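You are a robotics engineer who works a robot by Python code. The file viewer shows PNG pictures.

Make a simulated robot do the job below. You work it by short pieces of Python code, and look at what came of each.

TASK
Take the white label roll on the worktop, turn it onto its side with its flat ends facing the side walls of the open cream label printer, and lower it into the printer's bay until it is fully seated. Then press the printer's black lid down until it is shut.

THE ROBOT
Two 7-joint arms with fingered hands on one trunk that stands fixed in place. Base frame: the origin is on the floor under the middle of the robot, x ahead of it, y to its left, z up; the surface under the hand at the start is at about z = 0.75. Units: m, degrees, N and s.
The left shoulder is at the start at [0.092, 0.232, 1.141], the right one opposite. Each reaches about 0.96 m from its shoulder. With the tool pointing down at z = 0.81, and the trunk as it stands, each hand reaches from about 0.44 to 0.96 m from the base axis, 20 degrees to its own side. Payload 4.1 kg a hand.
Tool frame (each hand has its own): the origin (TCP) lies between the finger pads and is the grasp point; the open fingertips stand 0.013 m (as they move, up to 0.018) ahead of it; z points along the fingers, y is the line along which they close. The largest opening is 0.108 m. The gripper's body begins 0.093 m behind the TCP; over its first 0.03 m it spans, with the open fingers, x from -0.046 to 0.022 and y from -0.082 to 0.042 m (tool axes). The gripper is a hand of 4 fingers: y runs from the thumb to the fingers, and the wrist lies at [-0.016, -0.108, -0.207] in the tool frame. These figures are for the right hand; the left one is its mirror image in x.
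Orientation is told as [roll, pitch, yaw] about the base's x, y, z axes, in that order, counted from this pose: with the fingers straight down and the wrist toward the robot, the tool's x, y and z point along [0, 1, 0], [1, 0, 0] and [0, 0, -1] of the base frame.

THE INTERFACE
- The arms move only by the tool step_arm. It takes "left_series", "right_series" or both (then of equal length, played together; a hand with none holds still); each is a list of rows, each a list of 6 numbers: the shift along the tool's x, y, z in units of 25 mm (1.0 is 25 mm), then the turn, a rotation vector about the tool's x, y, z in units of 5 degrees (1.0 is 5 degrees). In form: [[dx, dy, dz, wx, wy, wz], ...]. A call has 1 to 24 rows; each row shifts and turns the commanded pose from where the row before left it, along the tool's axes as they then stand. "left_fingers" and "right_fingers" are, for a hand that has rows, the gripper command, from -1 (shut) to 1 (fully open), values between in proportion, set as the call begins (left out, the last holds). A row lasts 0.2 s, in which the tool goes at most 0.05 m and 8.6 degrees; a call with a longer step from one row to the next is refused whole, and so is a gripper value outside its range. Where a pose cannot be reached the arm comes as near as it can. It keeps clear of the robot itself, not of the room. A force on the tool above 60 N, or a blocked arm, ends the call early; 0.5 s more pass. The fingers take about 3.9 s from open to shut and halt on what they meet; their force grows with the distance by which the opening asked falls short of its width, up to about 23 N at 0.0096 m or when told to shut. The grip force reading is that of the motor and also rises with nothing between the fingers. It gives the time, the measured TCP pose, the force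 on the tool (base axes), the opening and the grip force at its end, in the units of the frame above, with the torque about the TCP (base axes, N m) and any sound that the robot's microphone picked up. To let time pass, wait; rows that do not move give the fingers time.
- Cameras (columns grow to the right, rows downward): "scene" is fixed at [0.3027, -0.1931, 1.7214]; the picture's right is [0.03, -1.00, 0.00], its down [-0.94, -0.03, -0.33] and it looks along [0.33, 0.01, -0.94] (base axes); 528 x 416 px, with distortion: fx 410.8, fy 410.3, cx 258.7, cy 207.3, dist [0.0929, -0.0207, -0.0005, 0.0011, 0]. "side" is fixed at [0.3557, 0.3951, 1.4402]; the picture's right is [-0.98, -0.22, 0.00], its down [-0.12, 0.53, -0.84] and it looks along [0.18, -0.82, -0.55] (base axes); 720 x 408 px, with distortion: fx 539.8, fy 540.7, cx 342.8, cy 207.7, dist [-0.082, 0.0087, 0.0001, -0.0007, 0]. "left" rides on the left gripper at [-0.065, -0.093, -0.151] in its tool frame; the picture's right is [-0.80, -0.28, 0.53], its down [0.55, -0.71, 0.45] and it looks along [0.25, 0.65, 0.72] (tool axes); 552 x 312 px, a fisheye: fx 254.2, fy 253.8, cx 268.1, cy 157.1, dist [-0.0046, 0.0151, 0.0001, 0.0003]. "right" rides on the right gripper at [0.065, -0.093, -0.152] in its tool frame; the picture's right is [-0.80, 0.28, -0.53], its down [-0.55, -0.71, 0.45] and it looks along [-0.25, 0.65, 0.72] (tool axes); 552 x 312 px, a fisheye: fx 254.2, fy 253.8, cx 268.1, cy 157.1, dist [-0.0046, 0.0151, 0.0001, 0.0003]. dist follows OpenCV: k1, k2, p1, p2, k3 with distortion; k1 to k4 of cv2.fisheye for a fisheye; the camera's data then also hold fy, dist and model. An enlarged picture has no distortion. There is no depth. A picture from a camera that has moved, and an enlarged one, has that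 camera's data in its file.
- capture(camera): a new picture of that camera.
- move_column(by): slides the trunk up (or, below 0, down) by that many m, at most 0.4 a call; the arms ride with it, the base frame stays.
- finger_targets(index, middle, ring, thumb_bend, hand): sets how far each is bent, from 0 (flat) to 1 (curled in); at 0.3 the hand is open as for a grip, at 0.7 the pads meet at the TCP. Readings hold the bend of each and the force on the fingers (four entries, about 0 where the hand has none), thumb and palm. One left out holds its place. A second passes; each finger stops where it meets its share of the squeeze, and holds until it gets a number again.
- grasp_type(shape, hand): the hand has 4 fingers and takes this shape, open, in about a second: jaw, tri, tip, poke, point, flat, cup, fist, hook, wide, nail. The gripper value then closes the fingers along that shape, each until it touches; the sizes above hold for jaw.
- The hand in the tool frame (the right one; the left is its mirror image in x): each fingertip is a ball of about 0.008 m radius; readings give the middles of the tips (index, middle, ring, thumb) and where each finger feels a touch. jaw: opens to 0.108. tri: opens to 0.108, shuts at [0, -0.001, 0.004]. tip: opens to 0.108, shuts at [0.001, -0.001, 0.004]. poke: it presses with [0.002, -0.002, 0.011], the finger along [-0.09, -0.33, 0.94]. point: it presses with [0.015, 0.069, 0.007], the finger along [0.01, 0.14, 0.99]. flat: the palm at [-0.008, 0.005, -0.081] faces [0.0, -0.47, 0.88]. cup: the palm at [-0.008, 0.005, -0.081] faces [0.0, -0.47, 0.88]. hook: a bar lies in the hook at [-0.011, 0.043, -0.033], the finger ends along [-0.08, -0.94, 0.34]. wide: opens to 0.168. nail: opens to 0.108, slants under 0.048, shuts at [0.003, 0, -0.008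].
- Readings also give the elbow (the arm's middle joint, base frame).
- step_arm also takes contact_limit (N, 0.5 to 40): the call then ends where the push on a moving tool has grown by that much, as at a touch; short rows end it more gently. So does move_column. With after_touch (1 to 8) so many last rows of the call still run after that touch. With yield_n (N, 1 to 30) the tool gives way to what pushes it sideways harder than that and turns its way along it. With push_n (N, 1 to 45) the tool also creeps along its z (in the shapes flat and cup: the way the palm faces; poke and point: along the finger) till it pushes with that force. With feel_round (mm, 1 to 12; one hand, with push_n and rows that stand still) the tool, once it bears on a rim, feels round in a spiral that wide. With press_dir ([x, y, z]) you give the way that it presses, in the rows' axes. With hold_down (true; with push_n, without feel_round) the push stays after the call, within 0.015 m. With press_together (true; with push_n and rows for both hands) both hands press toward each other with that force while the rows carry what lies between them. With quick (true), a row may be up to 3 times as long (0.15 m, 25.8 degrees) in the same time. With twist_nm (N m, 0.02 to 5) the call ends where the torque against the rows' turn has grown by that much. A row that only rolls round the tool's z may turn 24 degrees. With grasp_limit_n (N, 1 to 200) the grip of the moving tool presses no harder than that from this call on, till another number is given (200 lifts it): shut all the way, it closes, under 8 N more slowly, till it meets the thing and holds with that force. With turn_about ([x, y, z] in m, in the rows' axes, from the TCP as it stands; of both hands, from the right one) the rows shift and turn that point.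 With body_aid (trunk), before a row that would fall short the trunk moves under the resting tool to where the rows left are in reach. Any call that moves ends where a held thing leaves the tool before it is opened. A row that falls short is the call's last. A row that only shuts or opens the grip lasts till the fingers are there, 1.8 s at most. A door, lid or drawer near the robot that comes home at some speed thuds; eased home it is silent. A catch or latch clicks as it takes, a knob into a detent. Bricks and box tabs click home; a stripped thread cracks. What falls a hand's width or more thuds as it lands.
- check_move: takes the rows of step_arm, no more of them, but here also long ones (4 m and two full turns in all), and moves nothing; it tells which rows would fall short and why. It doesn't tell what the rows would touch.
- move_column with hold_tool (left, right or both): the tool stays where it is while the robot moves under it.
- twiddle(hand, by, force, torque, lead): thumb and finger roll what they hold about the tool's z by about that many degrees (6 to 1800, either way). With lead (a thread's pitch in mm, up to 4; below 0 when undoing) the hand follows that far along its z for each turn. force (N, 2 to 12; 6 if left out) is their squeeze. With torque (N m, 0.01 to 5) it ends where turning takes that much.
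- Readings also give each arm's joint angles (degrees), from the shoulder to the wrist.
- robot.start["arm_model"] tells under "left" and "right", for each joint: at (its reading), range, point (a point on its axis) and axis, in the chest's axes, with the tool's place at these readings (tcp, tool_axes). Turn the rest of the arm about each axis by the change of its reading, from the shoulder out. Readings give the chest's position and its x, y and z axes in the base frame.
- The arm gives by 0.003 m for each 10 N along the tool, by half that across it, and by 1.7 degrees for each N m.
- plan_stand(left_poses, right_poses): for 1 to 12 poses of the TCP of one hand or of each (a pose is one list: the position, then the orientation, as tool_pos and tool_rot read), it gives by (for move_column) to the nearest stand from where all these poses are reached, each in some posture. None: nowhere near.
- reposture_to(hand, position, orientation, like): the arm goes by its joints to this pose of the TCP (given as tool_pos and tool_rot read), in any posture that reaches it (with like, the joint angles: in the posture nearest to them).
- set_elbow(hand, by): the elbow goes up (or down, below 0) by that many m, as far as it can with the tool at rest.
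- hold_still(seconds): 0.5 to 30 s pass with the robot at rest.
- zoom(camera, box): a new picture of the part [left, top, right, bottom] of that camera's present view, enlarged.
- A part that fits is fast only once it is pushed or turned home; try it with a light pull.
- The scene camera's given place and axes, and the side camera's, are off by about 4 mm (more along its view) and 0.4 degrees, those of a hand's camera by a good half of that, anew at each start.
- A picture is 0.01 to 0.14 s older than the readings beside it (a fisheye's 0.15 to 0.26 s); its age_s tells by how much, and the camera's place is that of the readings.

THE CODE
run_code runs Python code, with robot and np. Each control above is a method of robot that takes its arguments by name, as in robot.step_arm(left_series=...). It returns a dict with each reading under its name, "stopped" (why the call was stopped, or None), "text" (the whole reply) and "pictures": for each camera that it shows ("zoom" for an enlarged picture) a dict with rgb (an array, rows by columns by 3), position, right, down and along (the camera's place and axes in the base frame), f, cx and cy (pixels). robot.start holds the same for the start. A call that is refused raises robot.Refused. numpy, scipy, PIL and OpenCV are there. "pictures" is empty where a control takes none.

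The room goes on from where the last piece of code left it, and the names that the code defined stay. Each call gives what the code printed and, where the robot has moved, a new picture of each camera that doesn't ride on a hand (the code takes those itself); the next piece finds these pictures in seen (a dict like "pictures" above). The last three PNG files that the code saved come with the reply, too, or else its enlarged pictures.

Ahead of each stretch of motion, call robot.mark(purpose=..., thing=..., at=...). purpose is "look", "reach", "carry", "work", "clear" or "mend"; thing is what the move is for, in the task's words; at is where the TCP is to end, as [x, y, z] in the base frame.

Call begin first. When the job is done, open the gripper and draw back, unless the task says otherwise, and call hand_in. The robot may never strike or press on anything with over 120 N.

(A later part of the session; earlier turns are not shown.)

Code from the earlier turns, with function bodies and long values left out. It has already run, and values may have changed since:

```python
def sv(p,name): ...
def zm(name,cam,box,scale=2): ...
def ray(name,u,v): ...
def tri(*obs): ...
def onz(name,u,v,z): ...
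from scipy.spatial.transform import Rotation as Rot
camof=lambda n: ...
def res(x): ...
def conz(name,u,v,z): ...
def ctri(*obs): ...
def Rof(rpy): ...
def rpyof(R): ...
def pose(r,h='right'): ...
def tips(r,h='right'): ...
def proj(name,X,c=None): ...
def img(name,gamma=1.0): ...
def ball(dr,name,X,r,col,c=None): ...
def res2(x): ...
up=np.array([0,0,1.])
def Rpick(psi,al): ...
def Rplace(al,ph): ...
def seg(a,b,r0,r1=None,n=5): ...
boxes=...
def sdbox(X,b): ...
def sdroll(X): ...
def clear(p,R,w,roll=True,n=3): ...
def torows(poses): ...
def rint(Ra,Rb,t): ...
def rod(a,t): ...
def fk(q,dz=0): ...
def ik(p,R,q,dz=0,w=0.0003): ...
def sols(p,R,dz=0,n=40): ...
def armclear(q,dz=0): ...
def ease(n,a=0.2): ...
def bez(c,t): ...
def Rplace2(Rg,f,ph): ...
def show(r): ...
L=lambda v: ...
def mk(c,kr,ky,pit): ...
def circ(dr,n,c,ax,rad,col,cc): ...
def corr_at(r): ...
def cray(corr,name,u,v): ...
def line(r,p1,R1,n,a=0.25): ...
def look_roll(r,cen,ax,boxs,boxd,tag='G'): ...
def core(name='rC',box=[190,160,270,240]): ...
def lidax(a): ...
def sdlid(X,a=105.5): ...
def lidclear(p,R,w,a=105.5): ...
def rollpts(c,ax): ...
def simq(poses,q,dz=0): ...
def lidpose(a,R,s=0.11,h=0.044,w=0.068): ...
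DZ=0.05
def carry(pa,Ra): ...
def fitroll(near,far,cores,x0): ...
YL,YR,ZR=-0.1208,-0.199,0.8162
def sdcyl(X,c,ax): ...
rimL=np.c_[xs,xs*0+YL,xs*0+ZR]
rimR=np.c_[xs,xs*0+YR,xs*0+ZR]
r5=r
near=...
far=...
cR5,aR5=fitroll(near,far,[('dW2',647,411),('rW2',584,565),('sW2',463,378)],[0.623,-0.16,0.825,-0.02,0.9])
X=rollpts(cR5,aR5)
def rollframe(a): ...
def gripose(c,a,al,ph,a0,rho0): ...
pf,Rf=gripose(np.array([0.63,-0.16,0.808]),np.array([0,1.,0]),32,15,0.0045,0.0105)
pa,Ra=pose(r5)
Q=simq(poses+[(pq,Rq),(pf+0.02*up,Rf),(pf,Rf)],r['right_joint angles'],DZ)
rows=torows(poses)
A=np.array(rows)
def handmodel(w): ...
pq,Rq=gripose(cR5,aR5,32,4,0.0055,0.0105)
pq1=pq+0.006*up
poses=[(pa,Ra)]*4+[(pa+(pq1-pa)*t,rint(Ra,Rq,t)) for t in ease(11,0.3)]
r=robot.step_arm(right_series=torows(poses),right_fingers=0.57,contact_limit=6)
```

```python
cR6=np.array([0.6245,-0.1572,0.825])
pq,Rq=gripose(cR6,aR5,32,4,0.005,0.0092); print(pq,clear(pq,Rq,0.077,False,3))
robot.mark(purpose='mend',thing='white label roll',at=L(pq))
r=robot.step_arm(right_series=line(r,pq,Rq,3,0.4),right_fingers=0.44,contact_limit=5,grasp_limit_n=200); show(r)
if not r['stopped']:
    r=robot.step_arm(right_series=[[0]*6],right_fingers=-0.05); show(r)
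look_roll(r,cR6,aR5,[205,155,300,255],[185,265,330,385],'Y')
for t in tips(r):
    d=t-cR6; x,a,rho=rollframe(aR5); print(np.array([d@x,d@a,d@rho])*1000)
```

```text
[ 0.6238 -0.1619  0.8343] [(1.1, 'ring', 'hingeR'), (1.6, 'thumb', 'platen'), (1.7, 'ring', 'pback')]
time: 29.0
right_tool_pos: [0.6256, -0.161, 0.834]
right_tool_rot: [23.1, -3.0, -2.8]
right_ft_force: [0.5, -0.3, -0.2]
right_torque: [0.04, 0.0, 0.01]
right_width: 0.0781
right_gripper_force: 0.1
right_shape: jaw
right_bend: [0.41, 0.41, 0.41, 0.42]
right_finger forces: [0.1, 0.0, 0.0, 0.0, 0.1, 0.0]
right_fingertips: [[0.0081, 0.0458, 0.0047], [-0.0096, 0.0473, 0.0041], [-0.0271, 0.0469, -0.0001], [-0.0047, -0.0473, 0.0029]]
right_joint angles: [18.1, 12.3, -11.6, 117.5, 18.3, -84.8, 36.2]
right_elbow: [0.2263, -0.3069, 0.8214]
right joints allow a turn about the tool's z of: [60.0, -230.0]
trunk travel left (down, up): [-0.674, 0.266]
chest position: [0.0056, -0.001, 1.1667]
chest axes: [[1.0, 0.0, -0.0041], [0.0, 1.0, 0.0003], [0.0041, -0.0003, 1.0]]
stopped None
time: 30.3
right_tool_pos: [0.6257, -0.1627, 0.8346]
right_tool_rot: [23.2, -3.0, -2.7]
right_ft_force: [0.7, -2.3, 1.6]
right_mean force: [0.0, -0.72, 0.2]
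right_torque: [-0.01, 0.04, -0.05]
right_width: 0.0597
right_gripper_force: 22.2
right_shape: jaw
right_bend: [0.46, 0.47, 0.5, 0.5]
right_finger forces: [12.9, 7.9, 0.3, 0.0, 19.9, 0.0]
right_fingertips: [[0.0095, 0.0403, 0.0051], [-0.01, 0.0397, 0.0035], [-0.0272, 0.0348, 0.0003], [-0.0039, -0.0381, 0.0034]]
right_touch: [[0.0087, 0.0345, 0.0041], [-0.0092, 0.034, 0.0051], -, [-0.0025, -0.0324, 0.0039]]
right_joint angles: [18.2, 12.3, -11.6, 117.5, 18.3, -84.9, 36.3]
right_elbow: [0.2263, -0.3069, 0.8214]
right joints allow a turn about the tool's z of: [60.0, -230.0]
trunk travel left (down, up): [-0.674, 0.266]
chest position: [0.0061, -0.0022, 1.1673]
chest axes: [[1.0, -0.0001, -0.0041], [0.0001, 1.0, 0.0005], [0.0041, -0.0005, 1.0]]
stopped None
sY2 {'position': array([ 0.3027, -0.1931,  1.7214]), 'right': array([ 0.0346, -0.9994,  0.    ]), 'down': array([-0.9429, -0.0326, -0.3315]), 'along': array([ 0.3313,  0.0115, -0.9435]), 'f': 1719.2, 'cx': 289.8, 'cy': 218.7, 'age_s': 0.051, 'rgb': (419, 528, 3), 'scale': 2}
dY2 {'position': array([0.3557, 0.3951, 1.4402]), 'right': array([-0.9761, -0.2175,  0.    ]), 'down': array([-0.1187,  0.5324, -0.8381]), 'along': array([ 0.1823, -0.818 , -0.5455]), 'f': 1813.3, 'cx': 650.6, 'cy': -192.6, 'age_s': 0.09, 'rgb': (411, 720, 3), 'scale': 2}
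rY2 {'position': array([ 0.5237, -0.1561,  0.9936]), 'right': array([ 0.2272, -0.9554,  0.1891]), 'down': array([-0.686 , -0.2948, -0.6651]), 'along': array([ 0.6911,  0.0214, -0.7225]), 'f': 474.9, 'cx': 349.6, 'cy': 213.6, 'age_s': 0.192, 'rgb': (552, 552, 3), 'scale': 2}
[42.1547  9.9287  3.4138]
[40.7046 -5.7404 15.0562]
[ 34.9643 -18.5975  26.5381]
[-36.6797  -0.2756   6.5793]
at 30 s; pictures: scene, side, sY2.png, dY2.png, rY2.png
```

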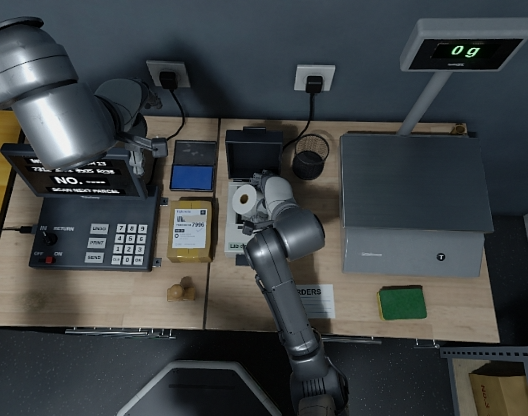

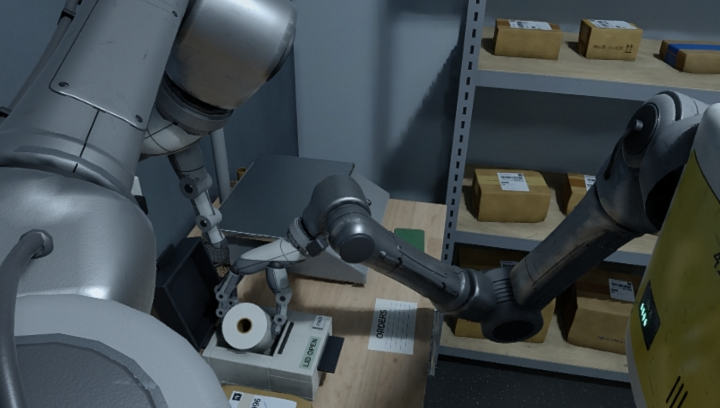

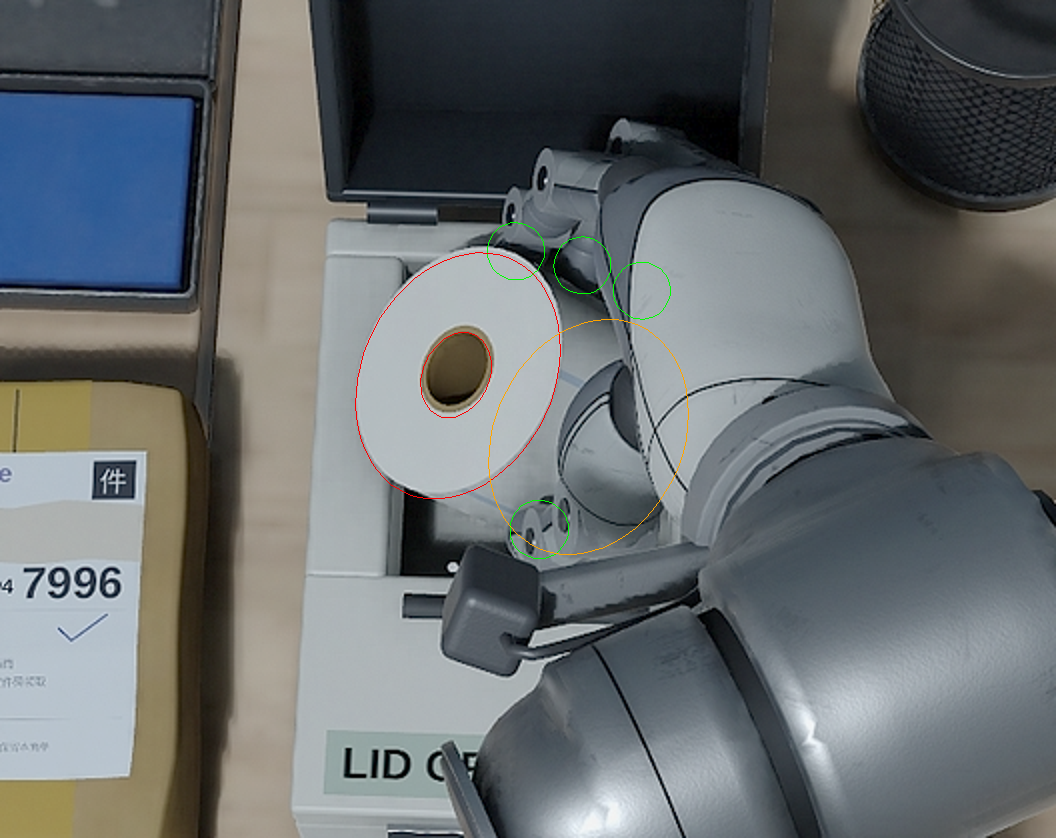

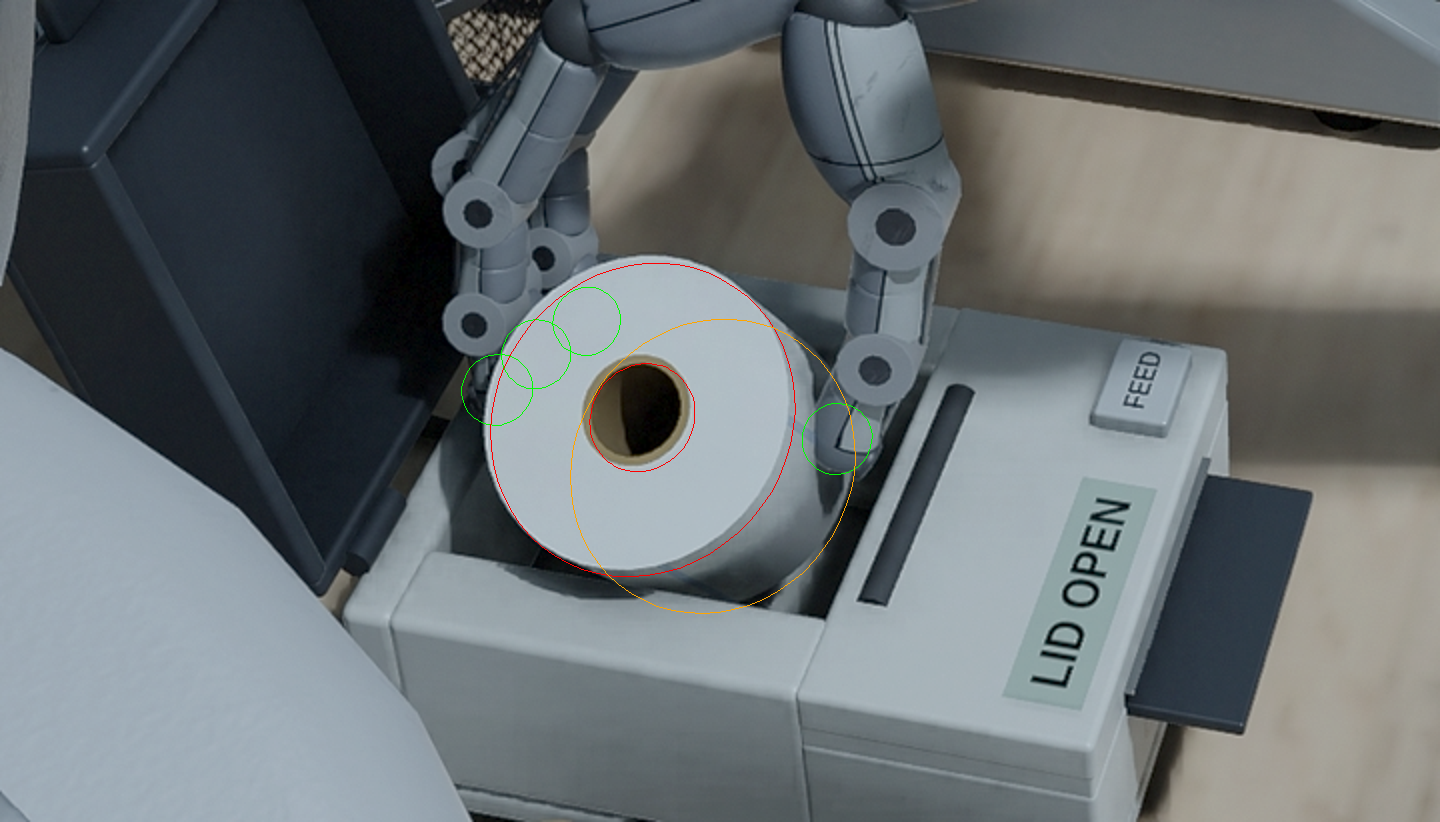

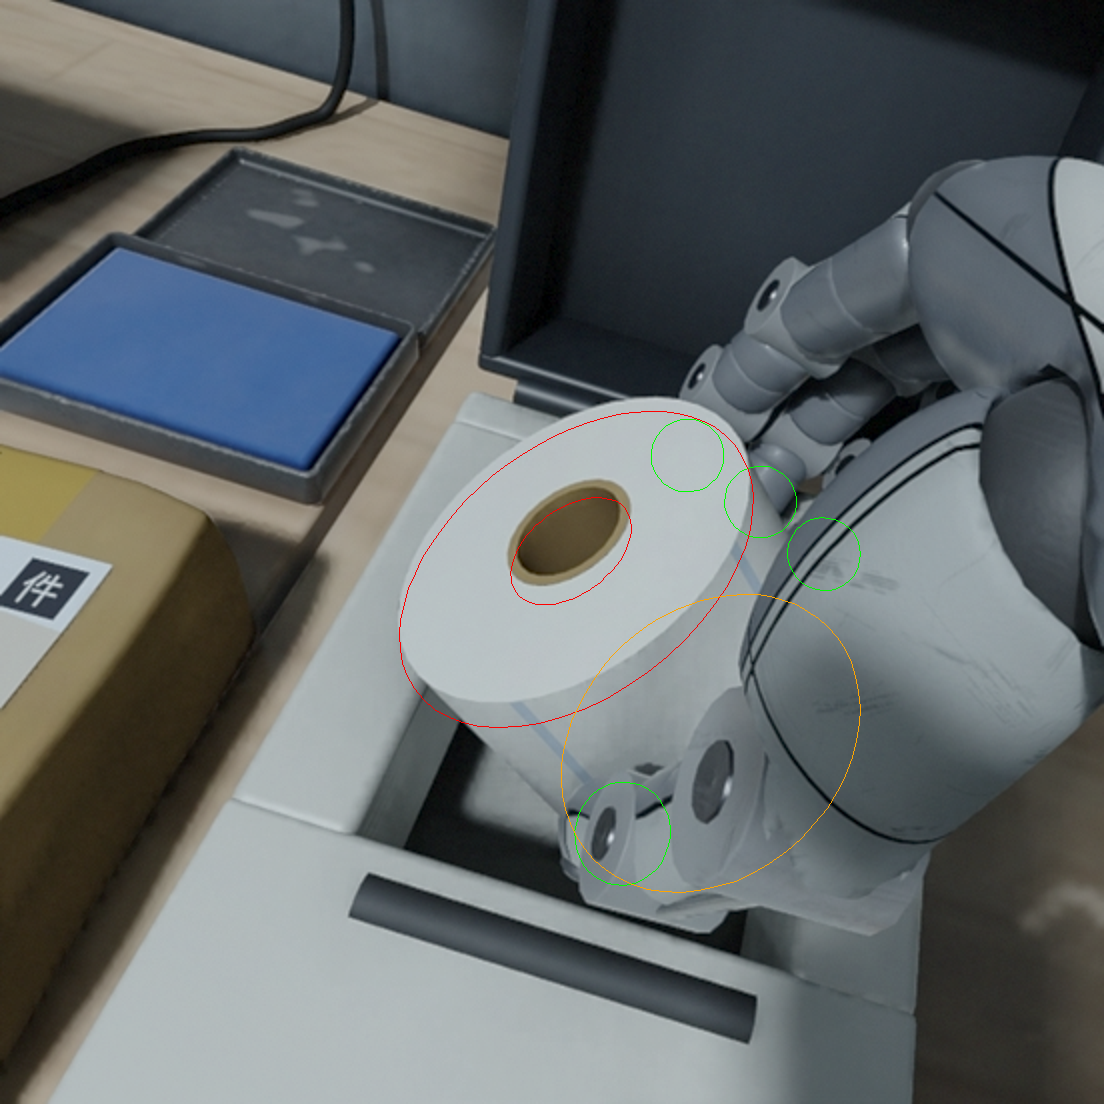

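```python
r7=r; pa,Ra=pose(r7); cR7=np.array([0.6265,-0.158,0.8252]); aR7=aR5.copy(); cT7=Ra.T@(cR7-pa); aT7=Ra.T@aR7
x,a,rho=rollframe(aR7); B=np.array([x,a,rho]).T
Rf=Rot.from_euler('y',-14,degrees=True).as_matrix()@B.T@Ra; print(rpyof(Rf),Rf@aT7)
cF=np.array([0.630,-0.160,0.8105]); cH=np.array([0.629,-0.1605,0.836])
ctl=[cR7,cR7+[0,0.0,0.022],(0.628,-0.170,0.856),cH]
poses=[(pa,Ra)]
for t in ease(16,0.3):
    tr=np.clip((t-0.03)/0.92,0,1); tr=0.6*tr+0.4*(3*tr**2-2*tr**3); R=rint(Ra,Rf,tr); poses.append((bez(ctl,t)-R@cT7,R))
mins=[]
for p,R in poses:
    c_=p+R@cT7; a_=R@aT7; dl,dr_=(sdcyl(rimL,c_,a_).min()*1000).round(1),(sdcyl(rimR,c_,a_).min()*1000).round(1); mins.append(min(dl,dr_))
    print(c_,round(np.degrees(np.arcsin(a_[2]))),dl,dr_,lidclear(p,R,0.063)[0],clear(p,R,0.063,False,1))
pf=cF-Rf@cT7
Q=simq(poses+[(pf,Rf)],r['right_joint angles'],DZ); ac=min(armclear(q,DZ) for q in Q); print(Q[-1],ac,clear(pf,Rf,0.063,False,6))
rows=torows(poses); t1=robot.check_move(right_series=torows(poses+[(pf,Rf)]))['text']; print(t1)
if t1.startswith('every') and min(mins[5:])>3.5 and ac[0]>15:
    robot.mark(purpose='carry',thing='white label roll',at=L(pf))
    r=robot.step_arm(right_series=rows,contact_limit=8); show(r); print(poses[-1][0])
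    p,R=pose(r); look_roll(r,p+R@cT7,R@aT7,[205,155,300,255],[185,265,330,385],'Z')
```

```text
[-32.0301 -17.928   -0.1886] [0. 1. 0.]
[ 0.6265 -0.158   0.8252] 55 1.0 -0.4 (8.9, 'ring') [(3.0, 'ring', 'pback')]
[ 0.6265 -0.158   0.8258] 55 1.3 0.1 (9.1, 'ring') [(3.5, 'ring', 'pback')]
[ 0.6265 -0.158   0.8276] 55 2.3 1.6 (9.7, 'ring') [(5.3, 'ring', 'pback')]
[ 0.6265 -0.1582  0.8304] 53 3.7 4.5 (11.7, 'ring') [(8.3, 'ring', 'hingeR')]
[ 0.6266 -0.1587  0.8341] 50 5.8 8.1 (14.8, 'ring') [(12.0, 'ring', 'hingeR')]
[ 0.6267 -0.1595  0.8382] 45 8.2 11.6 (19.1, 'ring') [(17.4, 'thumb', 'platen')]
[ 0.6269 -0.1606  0.8418] 39 10.3 13.8 (24.2, 'ring') [(20.1, 'thumb', 'platen')]
[ 0.6271 -0.1618  0.8445] 33 11.4 14.5 (29.6, 'ring') [(22.1, 'thumb', 'platen')]
[ 0.6274 -0.1628  0.8464] 27 11.1 13.8 (31.4, 'index') [(23.2, 'thumb', 'platen')]
[ 0.6277 -0.1636  0.8471] 20 9.2 12.1 (32.2, 'index') [(23.3, 'thumb', 'platen')]
[ 0.6279 -0.1641  0.8469] 14 6.7 9.8 (31.9, 'index') [(22.5, 'thumb', 'platen')]
[ 0.6282 -0.1641  0.8455] 9 7.5 7.7 (30.6, 'index') [(20.9, 'thumb', 'platen')]
[ 0.6285 -0.1634  0.8431] 4 9.5 6.4 (28.5, 'index') [(18.5, 'thumb', 'platen')]
[ 0.6287 -0.1625  0.8404] 1 10.2 6.2 (26.2, 'index') [(16.1, 'thumb', 'pfront')]
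[ 0.6289 -0.1615  0.8381] 0 9.9 6.7 (24.2, 'index') [(14.0, 'thumb', 'pfront')]
[ 0.629  -0.1608  0.8366] 0 9.2 7.4 (23.0, 'index') [(12.7, 'thumb', 'pfront')]
[ 0.629  -0.1605  0.836 ] 0 8.9 7.7 (22.5, 'index') [(12.3, 'thumb', 'pfront')]
[ 26.6182  14.8728 -46.8136 101.4893 -32.3532 -95.0739  40.1517] (25.2, 'stamp') [(-2.2, 'thumb', 'pfront'), (-0.0, 'thumb', 'platen'), (0.4, 'index', 'pback'), (10.4, 'middle', 'pback'), (10.8, 'index', 'hingeL'), (15.7, 'thumb', 'pleft')]
every row is in reach
right fingertips at the last pose, as now bent (base frame): [[0.667, -0.148, 0.823], [0.663, -0.164, 0.833], [0.655, -0.177, 0.843], [0.59, -0.158, 0.807]]
time: 34.0
right_tool_pos: [0.6253, -0.1546, 0.8439]
right_tool_rot: [-31.8, -17.5, -0.3]
right_ft_force: [-0.1, -0.3, -1.9]
right_torque: [0.02, 0.01, 0.03]
right_width: 0.0592
right_gripper_force: 18.6
right_shape: jaw
right_bend: [0.46, 0.47, 0.51, 0.51]
right_finger forces: [10.8, 6.1, 0.1, 0.0, 17.1, 0.1]
right_fingertips: [[0.009, 0.0391, 0.0045], [-0.0089, 0.0378, 0.0046], [-0.0271, 0.0344, 0.0013], [-0.0038, -0.0385, 0.0035]]
right_touch: [[0.0089, 0.0349, 0.0041], [-0.0095, 0.0325, 0.0044], -, [-0.0032, -0.0342, 0.004]]
right_joint angles: [27.7, 14.5, -45.9, 105.2, -31.8, -98.7, 37.3]
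right_elbow: [0.2792, -0.2958, 0.846]
right joints allow a turn about the tool's z of: [70.0, -270.0]
trunk travel left (down, up): [-0.674, 0.266]
chest position: [0.0058, 0.0001, 1.1676]
chest axes: [[1.0, 0.0, -0.0044], [0.0, 1.0, 0.0], [0.0044, 0.0, 1.0]]
stopped None
[ 0.6261 -0.1555  0.8448]
sZ2 {'position': array([ 0.3027, -0.1931,  1.7214]), 'right': array([ 0.0346, -0.9994,  0.    ]), 'down': array([-0.9429, -0.0326, -0.3315]), 'along': array([ 0.3313,  0.0115, -0.9435]), 'f': 1719.2, 'cx': 289.8, 'cy': 218.7, 'age_s': 0.076, 'rgb': (419, 528, 3), 'scale': 2}
dZ2 {'position': array([0.3557, 0.3951, 1.4402]), 'right': array([-0.9761, -0.2175,  0.    ]), 'down': array([-0.1187,  0.5324, -0.8381]), 'along': array([ 0.1823, -0.818 , -0.5455]), 'f': 1813.3, 'cx': 650.6, 'cy': -192.6, 'age_s': 0.048, 'rgb': (411, 720, 3), 'scale': 2}
rZ2 {'position': array([ 0.5075, -0.0165,  0.906 ]), 'right': array([ 0.0035, -0.3999,  0.9165]), 'down': array([-0.6489, -0.6983, -0.3022]), 'along': array([ 0.7609, -0.5937, -0.262 ]), 'f': 474.9, 'cx': 349.6, 'cy': 213.6, 'age_s': 0.183, 'rgb': (552, 552, 3), 'scale': 2}
at 34 s; pictures: scene, side, sZ2.png, dZ2.png, rZ2.png
```

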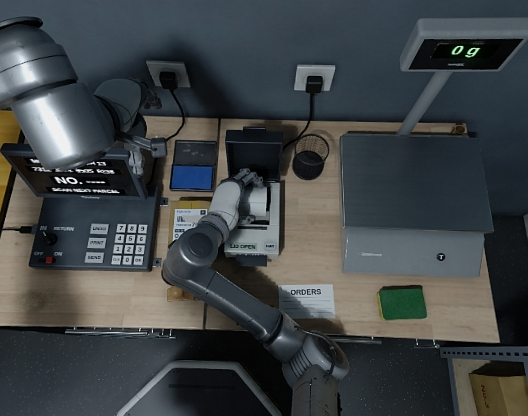

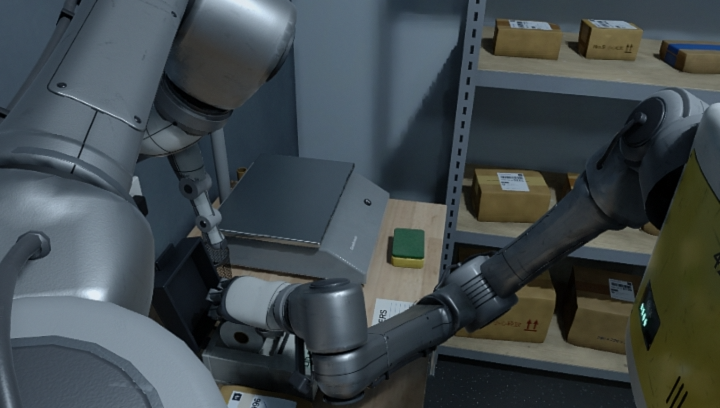

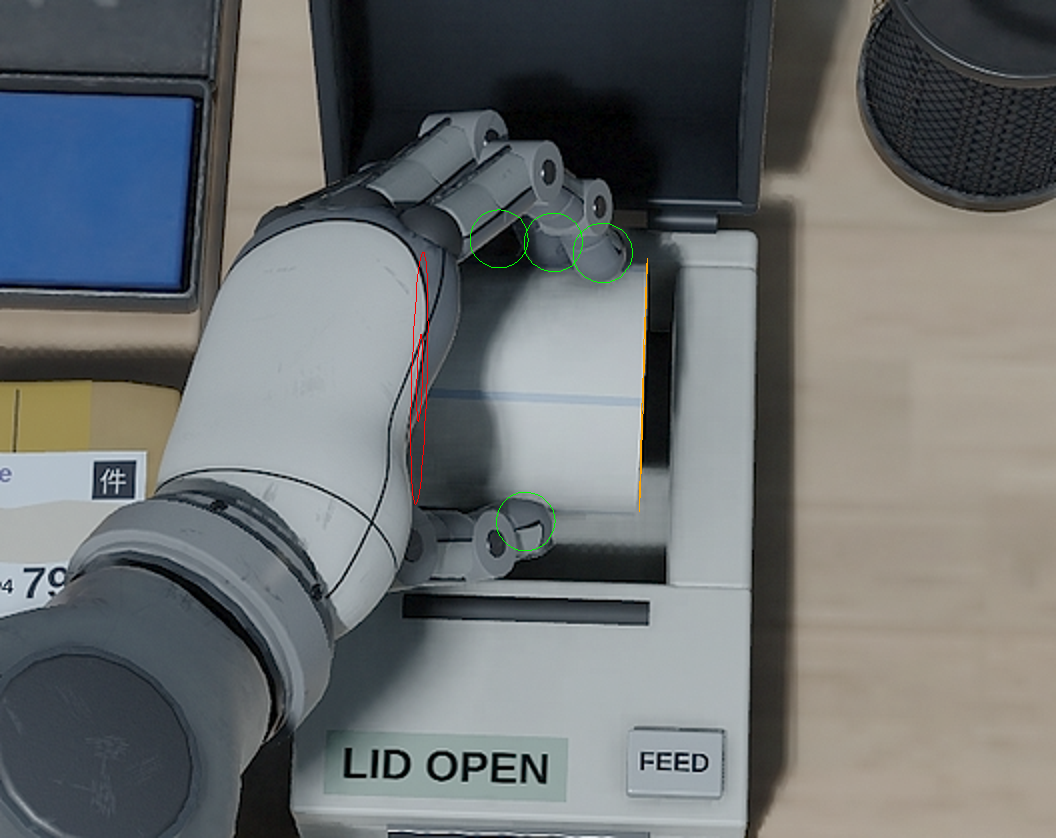

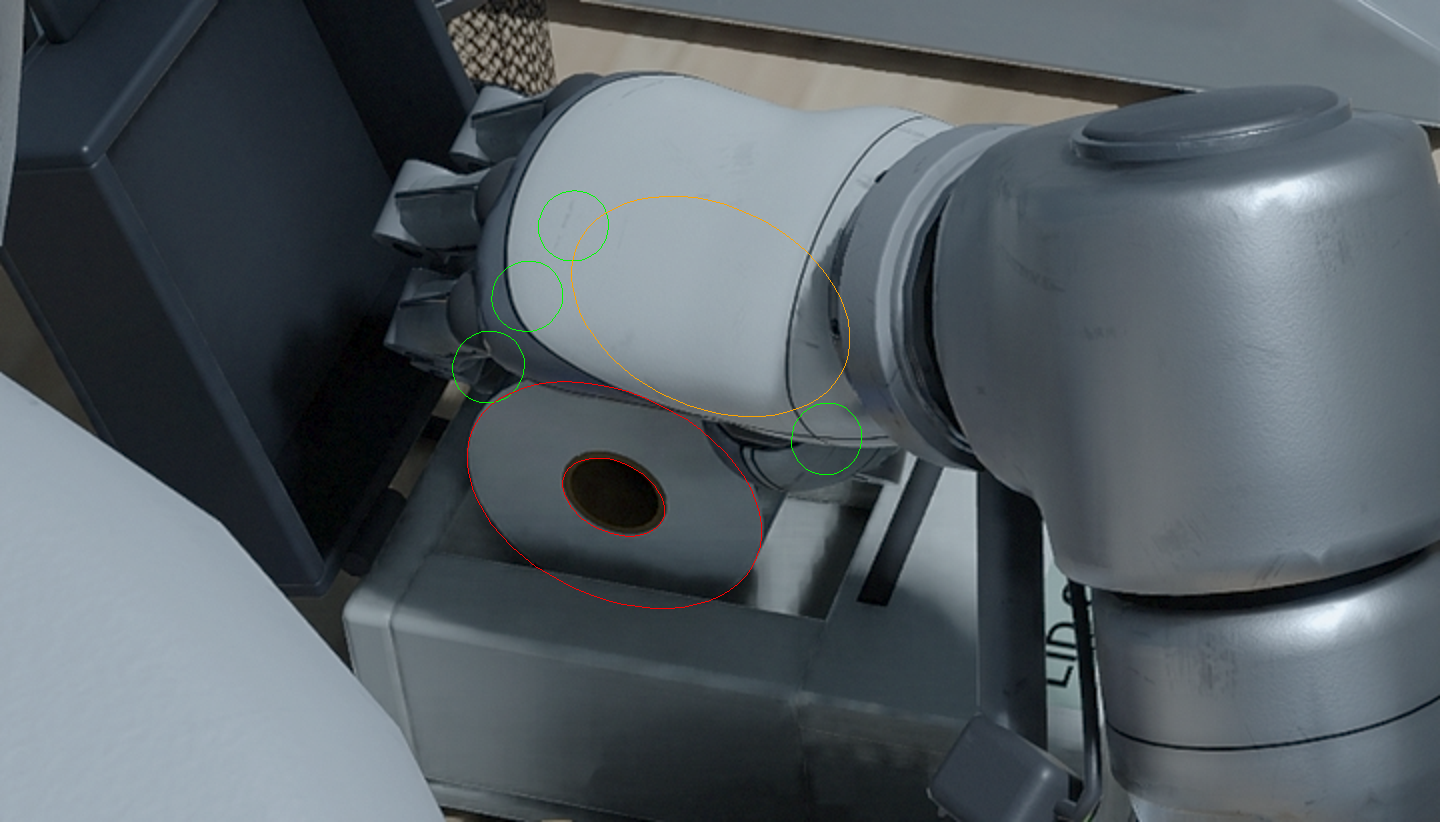

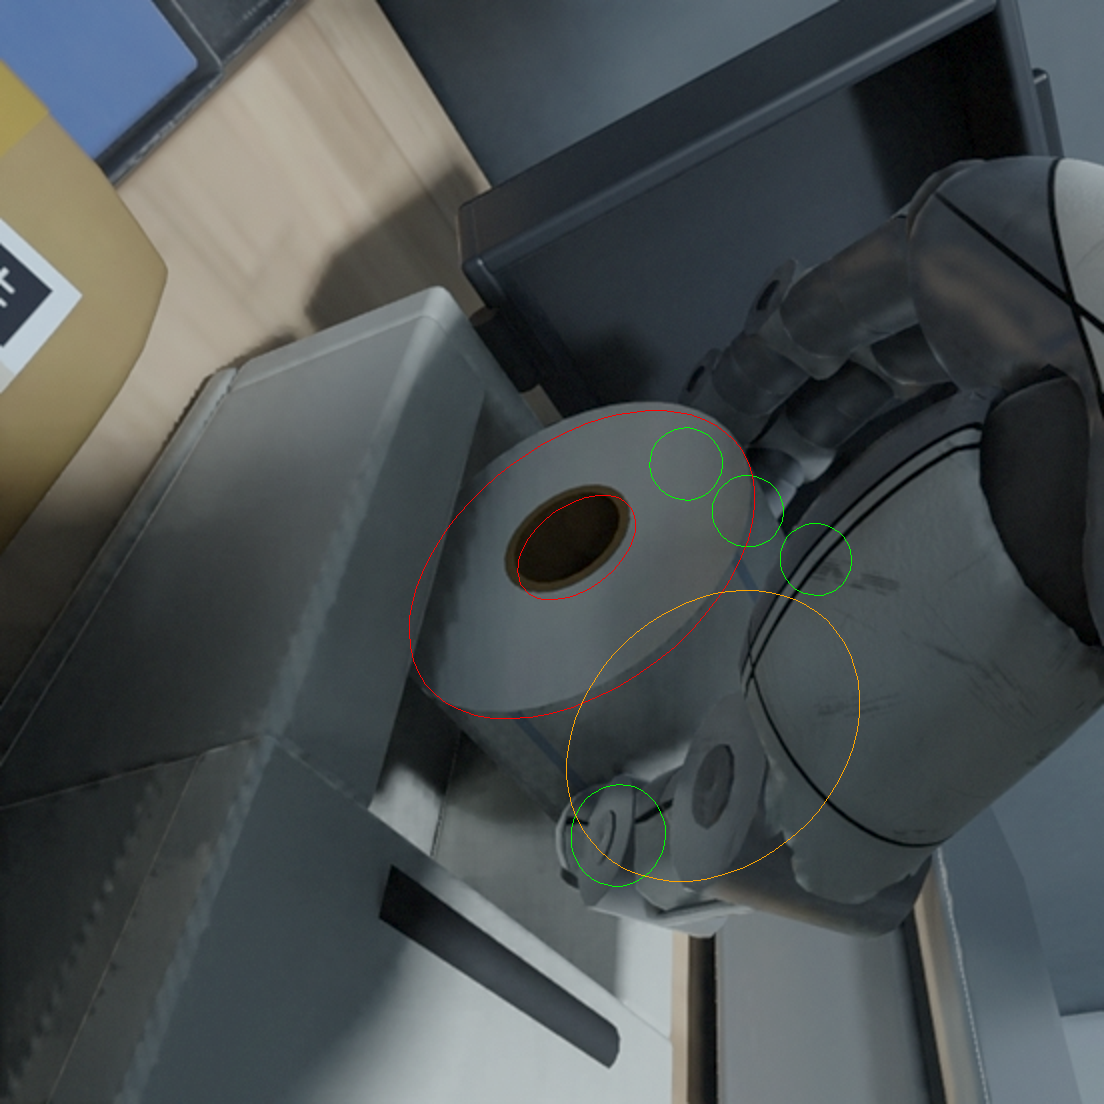

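```python
pa,Ra=pose(r); cN=pa+Ra@cT7; print(cN)
path=[(0.629,0.832),(0.630,0.8275),(0.631,0.823),(0.632,0.819),(0.632,0.816),(0.632,0.814),(0.632,0.8125),(0.632,0.811),(0.632,0.8098),(0.632,0.8086),(0.632,0.8074)]
poses=[(pa,Ra)]+[(np.array([x,-0.160,z])-Ra@cT7,Ra) for x,z in path]
r=robot.step_arm(right_series=torows(poses),contact_limit=3); show(r)
p,R=pose(r); print(p+R@cT7,tips(r)); look_roll(r,p+R@cT7,R@aT7,[205,155,300,255],[185,275,330,395],'U')
```

```text
[ 0.6281 -0.1596  0.8351]
time: 36.5
right_tool_pos: [0.63, -0.1551, 0.8227]
right_tool_rot: [-31.5, -18.0, -0.4]
right_ft_force: [0.3, 0.6, -1.8]
right_torque: [0.01, 0.04, -0.01]
right_width: 0.0596
right_gripper_force: 18.4
right_shape: jaw
right_bend: [0.46, 0.47, 0.51, 0.5]
right_finger forces: [10.0, 6.1, 0.3, 0.0, 17.1, 0.0]
right_fingertips: [[0.0089, 0.0398, 0.0037], [-0.0089, 0.0378, 0.0046], [-0.0271, 0.0344, 0.0013], [-0.0038, -0.0385, 0.0035]]
right_touch: [[0.0086, 0.0355, 0.0041], [-0.0088, 0.0335, 0.0051], -, [-0.003, -0.0343, 0.0043]]
right_joint angles: [26.9, 15.0, -47.0, 102.4, -32.2, -95.9, 40.3]
right_elbow: [0.2704, -0.3005, 0.8431]
right joints allow a turn about the tool's z of: [80.0, -270.0]
trunk travel left (down, up): [-0.675, 0.265]
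chest position: [0.0058, 0.0001, 1.1674]
chest axes: [[1.0, 0.0, -0.0044], [0.0, 1.0, 0.0], [0.0044, 0.0, 1.0]]
stopped in row 10 (right hand): the force on the tool changed by as much as was asked; the commanded pose now lies on the row's line, as far along as the tool got
stopped stopped in row 10 (right hand): the force on the tool changed by as much as was asked; the commanded pose now lies on the row's line, as far along as the tool got
[ 0.6329 -0.1601  0.8139] [[ 0.6703 -0.1497  0.8276]
 [ 0.6657 -0.1653  0.8351]
 [ 0.6585 -0.1791  0.8457]
 [ 0.5937 -0.1599  0.8099]]
sU2 {'position': array([ 0.3027, -0.1931,  1.7214]), 'right': array([ 0.0346, -0.9994,  0.    ]), 'down': array([-0.9429, -0.0326, -0.3315]), 'along': array([ 0.3313,  0.0115, -0.9435]), 'f': 1719.2, 'cx': 289.8, 'cy': 218.7, 'age_s': 0.054, 'rgb': (419, 528, 3), 'scale': 2}
dU2 {'position': array([0.3557, 0.3951, 1.4402]), 'right': array([-0.9761, -0.2175,  0.    ]), 'down': array([-0.1187,  0.5324, -0.8381]), 'along': array([ 0.1823, -0.818 , -0.5455]), 'f': 1808.0, 'cx': 650.0, 'cy': -225.3, 'age_s': 0.092, 'rgb': (411, 720, 3), 'scale': 2}
rU2 {'position': array([ 0.5116, -0.0178,  0.8841]), 'right': array([-0.0008, -0.4009,  0.9162]), 'down': array([-0.6474, -0.698 , -0.3061]), 'along': array([ 0.7621, -0.5933, -0.259 ]), 'f': 474.9, 'cx': 349.6, 'cy': 213.6, 'age_s': 0.161, 'rgb': (552, 552, 3), 'scale': 2}
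at 36 s; pictures: scene, side, sU2.png, dU2.png, rU2.png
```

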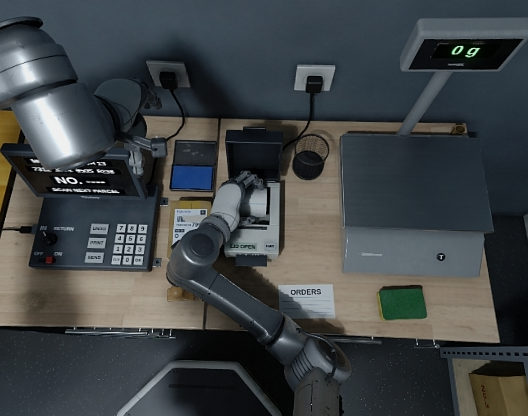

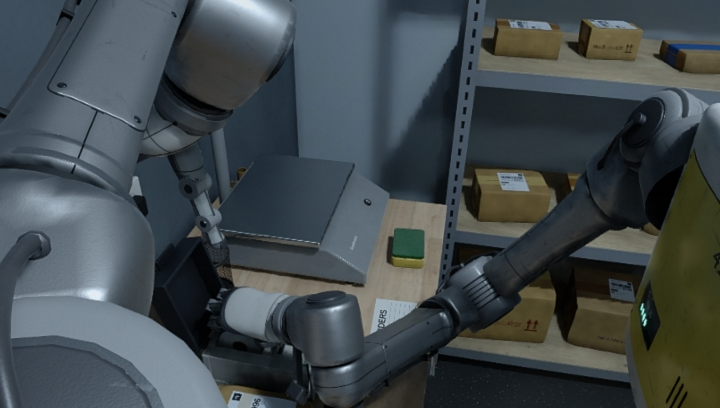

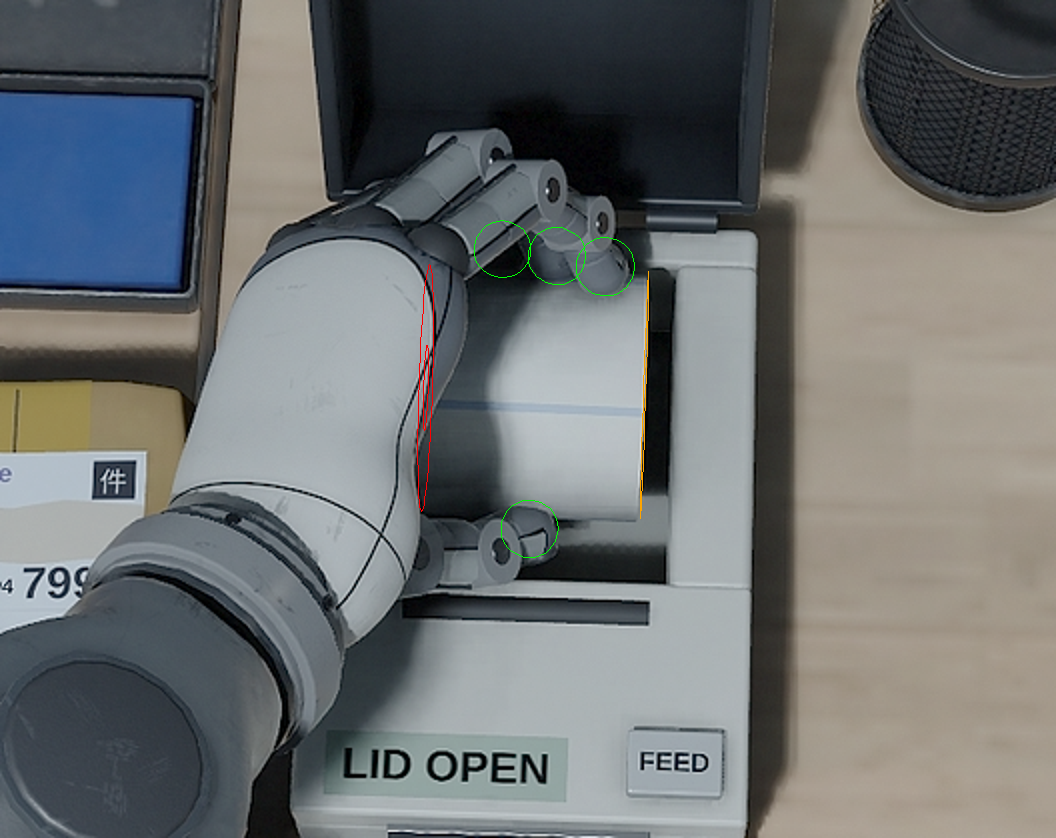

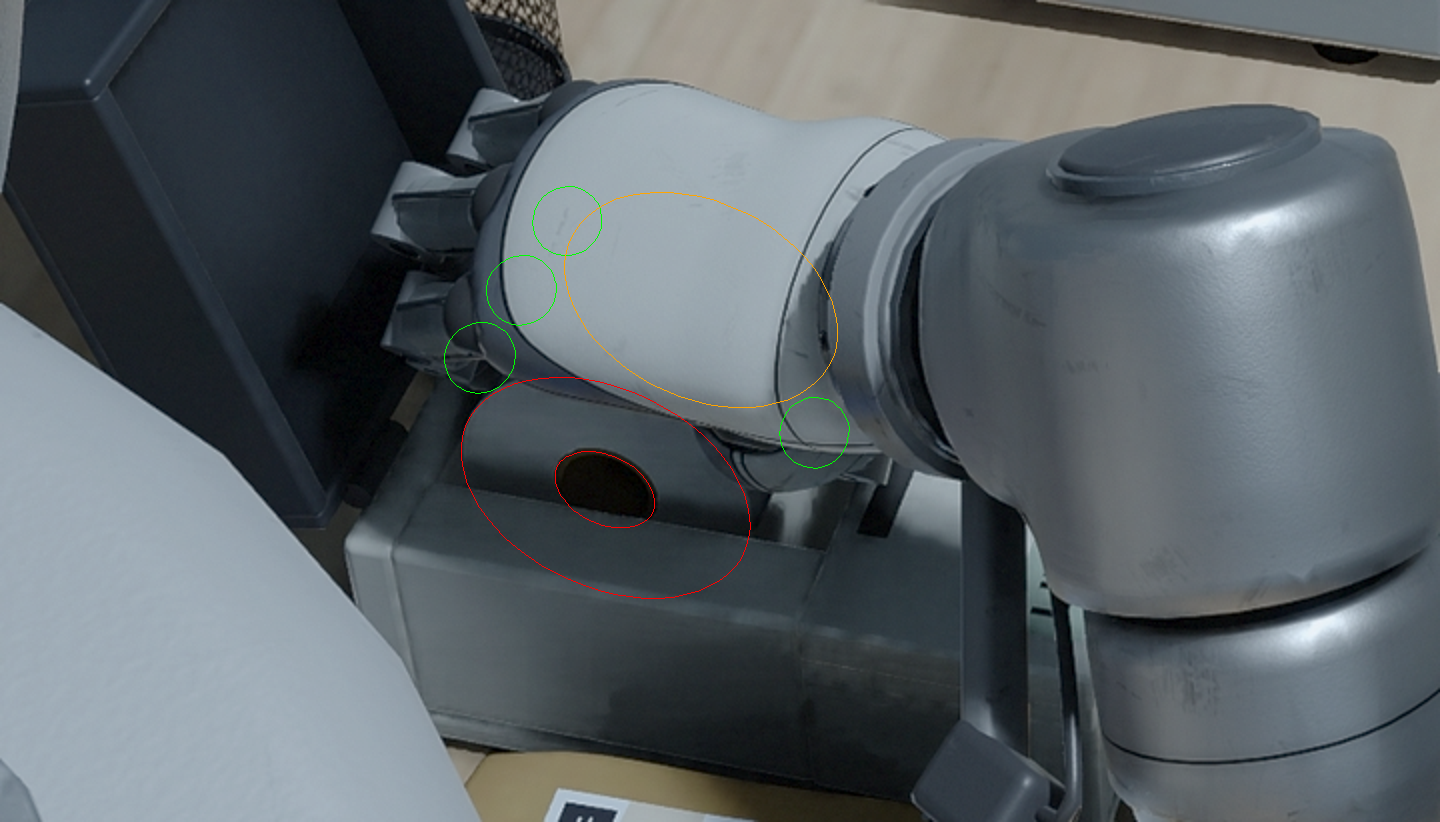

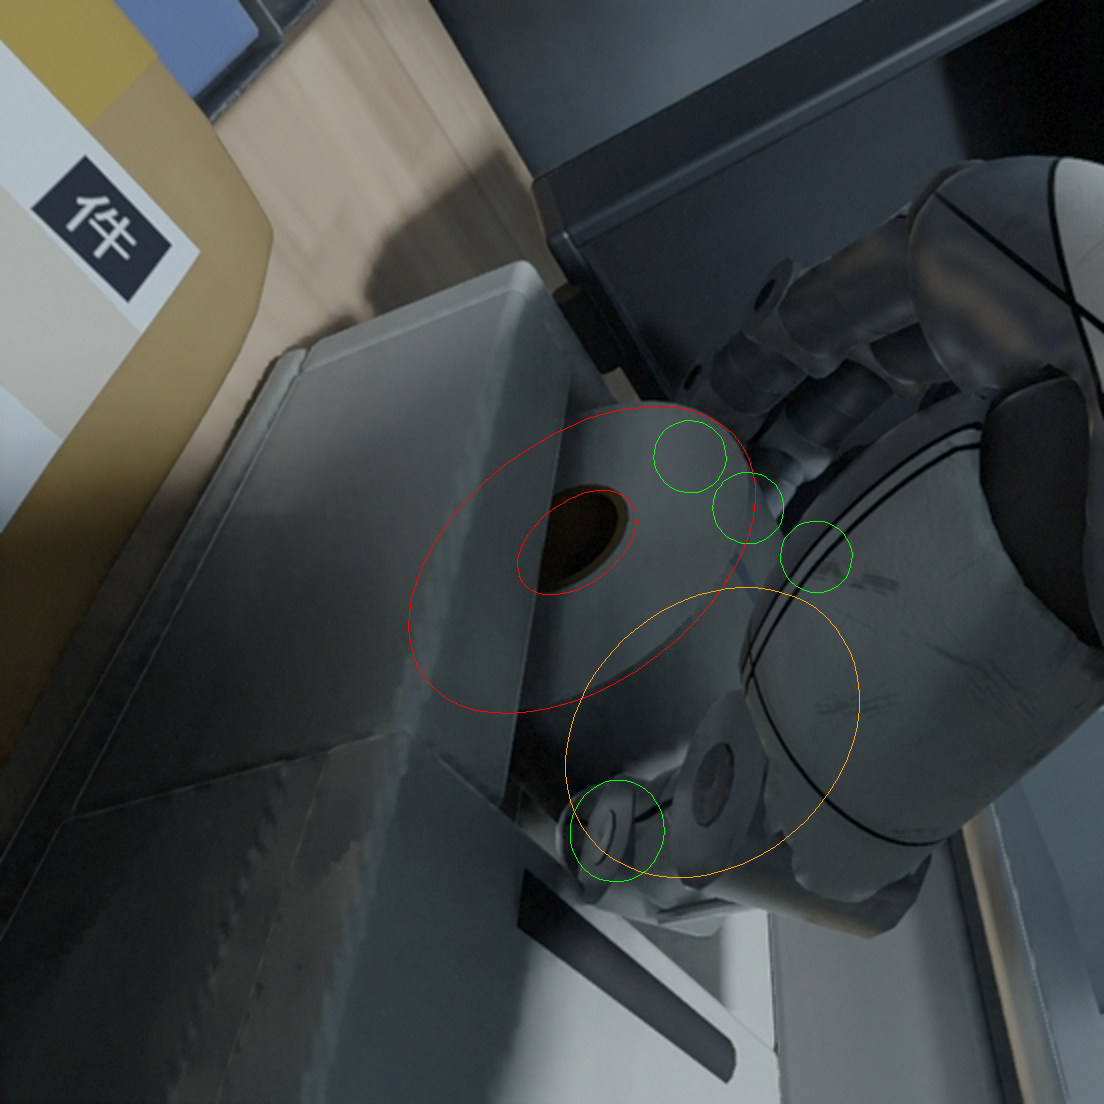

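```python
pa,Ra=pose(r); cN=pa+Ra@cT7
Rb=Rot.from_euler('y',1.2,degrees=True).as_matrix()@Ra; pb=cN+[0.002,0,-0.0025]-Rb@cT7
robot.mark(purpose='carry',thing='white label roll',at=L(pb))
r=robot.step_arm(right_series=line(r,pb,Rb,3,0.3),contact_limit=4); show(r)
r=robot.step_arm(right_series=[[0]*6]*5,grasp_limit_n=1); show(r)
p,R=pose(r); cN=p+R@cT7; print(cN,tips(r)); look_roll(r,np.array([cN[0],cN[1],0.8017]),np.array([0,1.,0]),[205,155,300,255],[185,275,330,395],'U')
```

```text
time: 37.6
right_tool_pos: [0.6315, -0.1535, 0.8212]
right_tool_rot: [-31.6, -16.7, -0.4]
right_ft_force: [-0.9, -0.1, 1.6]
right_torque: [0.01, -0.14, 0.0]
right_width: 0.0594
right_gripper_force: 18.8
right_shape: jaw
right_bend: [0.46, 0.47, 0.51, 0.51]
right_finger forces: [14.4, 6.3, 0.1, 0.0, 17.3, 0.1]
right_fingertips: [[0.0089, 0.0386, 0.0049], [-0.0089, 0.0378, 0.0046], [-0.0271, 0.0344, 0.0013], [-0.0038, -0.0385, 0.0035]]
right_touch: [[0.0102, 0.0361, 0.006], [-0.0087, 0.0329, 0.0049], -, [-0.003, -0.0336, 0.0033]]
right_joint angles: [27.2, 14.7, -46.5, 102.0, -31.1, -96.1, 39.5]
right_elbow: [0.2749, -0.2962, 0.8445]
right joints allow a turn about the tool's z of: [80.0, -270.0]
trunk travel left (down, up): [-0.675, 0.265]
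chest position: [0.0053, 0.0002, 1.1675]
chest axes: [[1.0, 0.0, -0.0039], [0.0, 1.0, -0.0001], [0.0039, 0.0001, 1.0]]
stopped None
time: 38.9
right_tool_pos: [0.6317, -0.1535, 0.8208]
right_tool_rot: [-31.6, -16.6, -0.4]
right_ft_force: [0.7, 0.2, 1.5]
right_mean force: [0.41, 0.09, 2.15]
right_torque: [0.03, -0.06, 0.02]
right_width: 0.0613
right_gripper_force: 1.2
right_shape: jaw
right_bend: [0.46, 0.48, 0.51, 0.48]
right_finger forces: [1.4, 0.1, 0.1, 0.1, 0.0, 0.0]
right_fingertips: [[0.0081, 0.0401, 0.0044], [-0.0096, 0.0364, 0.0045], [-0.0271, 0.0344, 0.0013], [-0.0049, -0.0385, 0.0023]]
right_touch: [[0.013, 0.0433, 0.0138], -, -, -]
right_joint angles: [27.2, 14.7, -46.5, 101.9, -31.0, -96.2, 39.4]
right_elbow: [0.2749, -0.2962, 0.8445]
right joints allow a turn about the tool's z of: [80.0, -270.0]
trunk travel left (down, up): [-0.675, 0.265]
chest position: [0.0055, 0.0002, 1.1674]
chest axes: [[1.0, 0.0, -0.0041], [0.0, 1.0, -0.0001], [0.0041, 0.0001, 1.0]]
stopped None
[ 0.6344 -0.1585  0.8119] [[ 0.6724 -0.1492  0.8246]
 [ 0.6662 -0.1643  0.8323]
 [ 0.6608 -0.1775  0.8432]
 [ 0.5946 -0.1586  0.8104]]
sU2 {'position': array([ 0.3027, -0.1931,  1.7214]), 'right': array([ 0.0346, -0.9994,  0.    ]), 'down': array([-0.9429, -0.0326, -0.3315]), 'along': array([ 0.3313,  0.0115, -0.9435]), 'f': 1719.2, 'cx': 289.8, 'cy': 218.7, 'age_s': 0.074, 'rgb': (419, 528, 3), 'scale': 2}
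dU2 {'position': array([0.3557, 0.3951, 1.4402]), 'right': array([-0.9761, -0.2175,  0.    ]), 'down': array([-0.1187,  0.5324, -0.8381]), 'along': array([ 0.1823, -0.818 , -0.5455]), 'f': 1808.0, 'cx': 650.0, 'cy': -225.3, 'age_s': 0.092, 'rgb': (411, 720, 3), 'scale': 2}
rU2 {'position': array([ 0.5139, -0.0183,  0.8846]), 'right': array([ 0.0187, -0.4023,  0.9153]), 'down': array([-0.6538, -0.6976, -0.2934]), 'along': array([ 0.7565, -0.5929, -0.276 ]), 'f': 474.9, 'cx': 349.6, 'cy': 213.6, 'age_s': 0.176, 'rgb': (552, 552, 3), 'scale': 2}
at 40 s; pictures: scene, side, sU2.png, dU2.png, rU2.png
```

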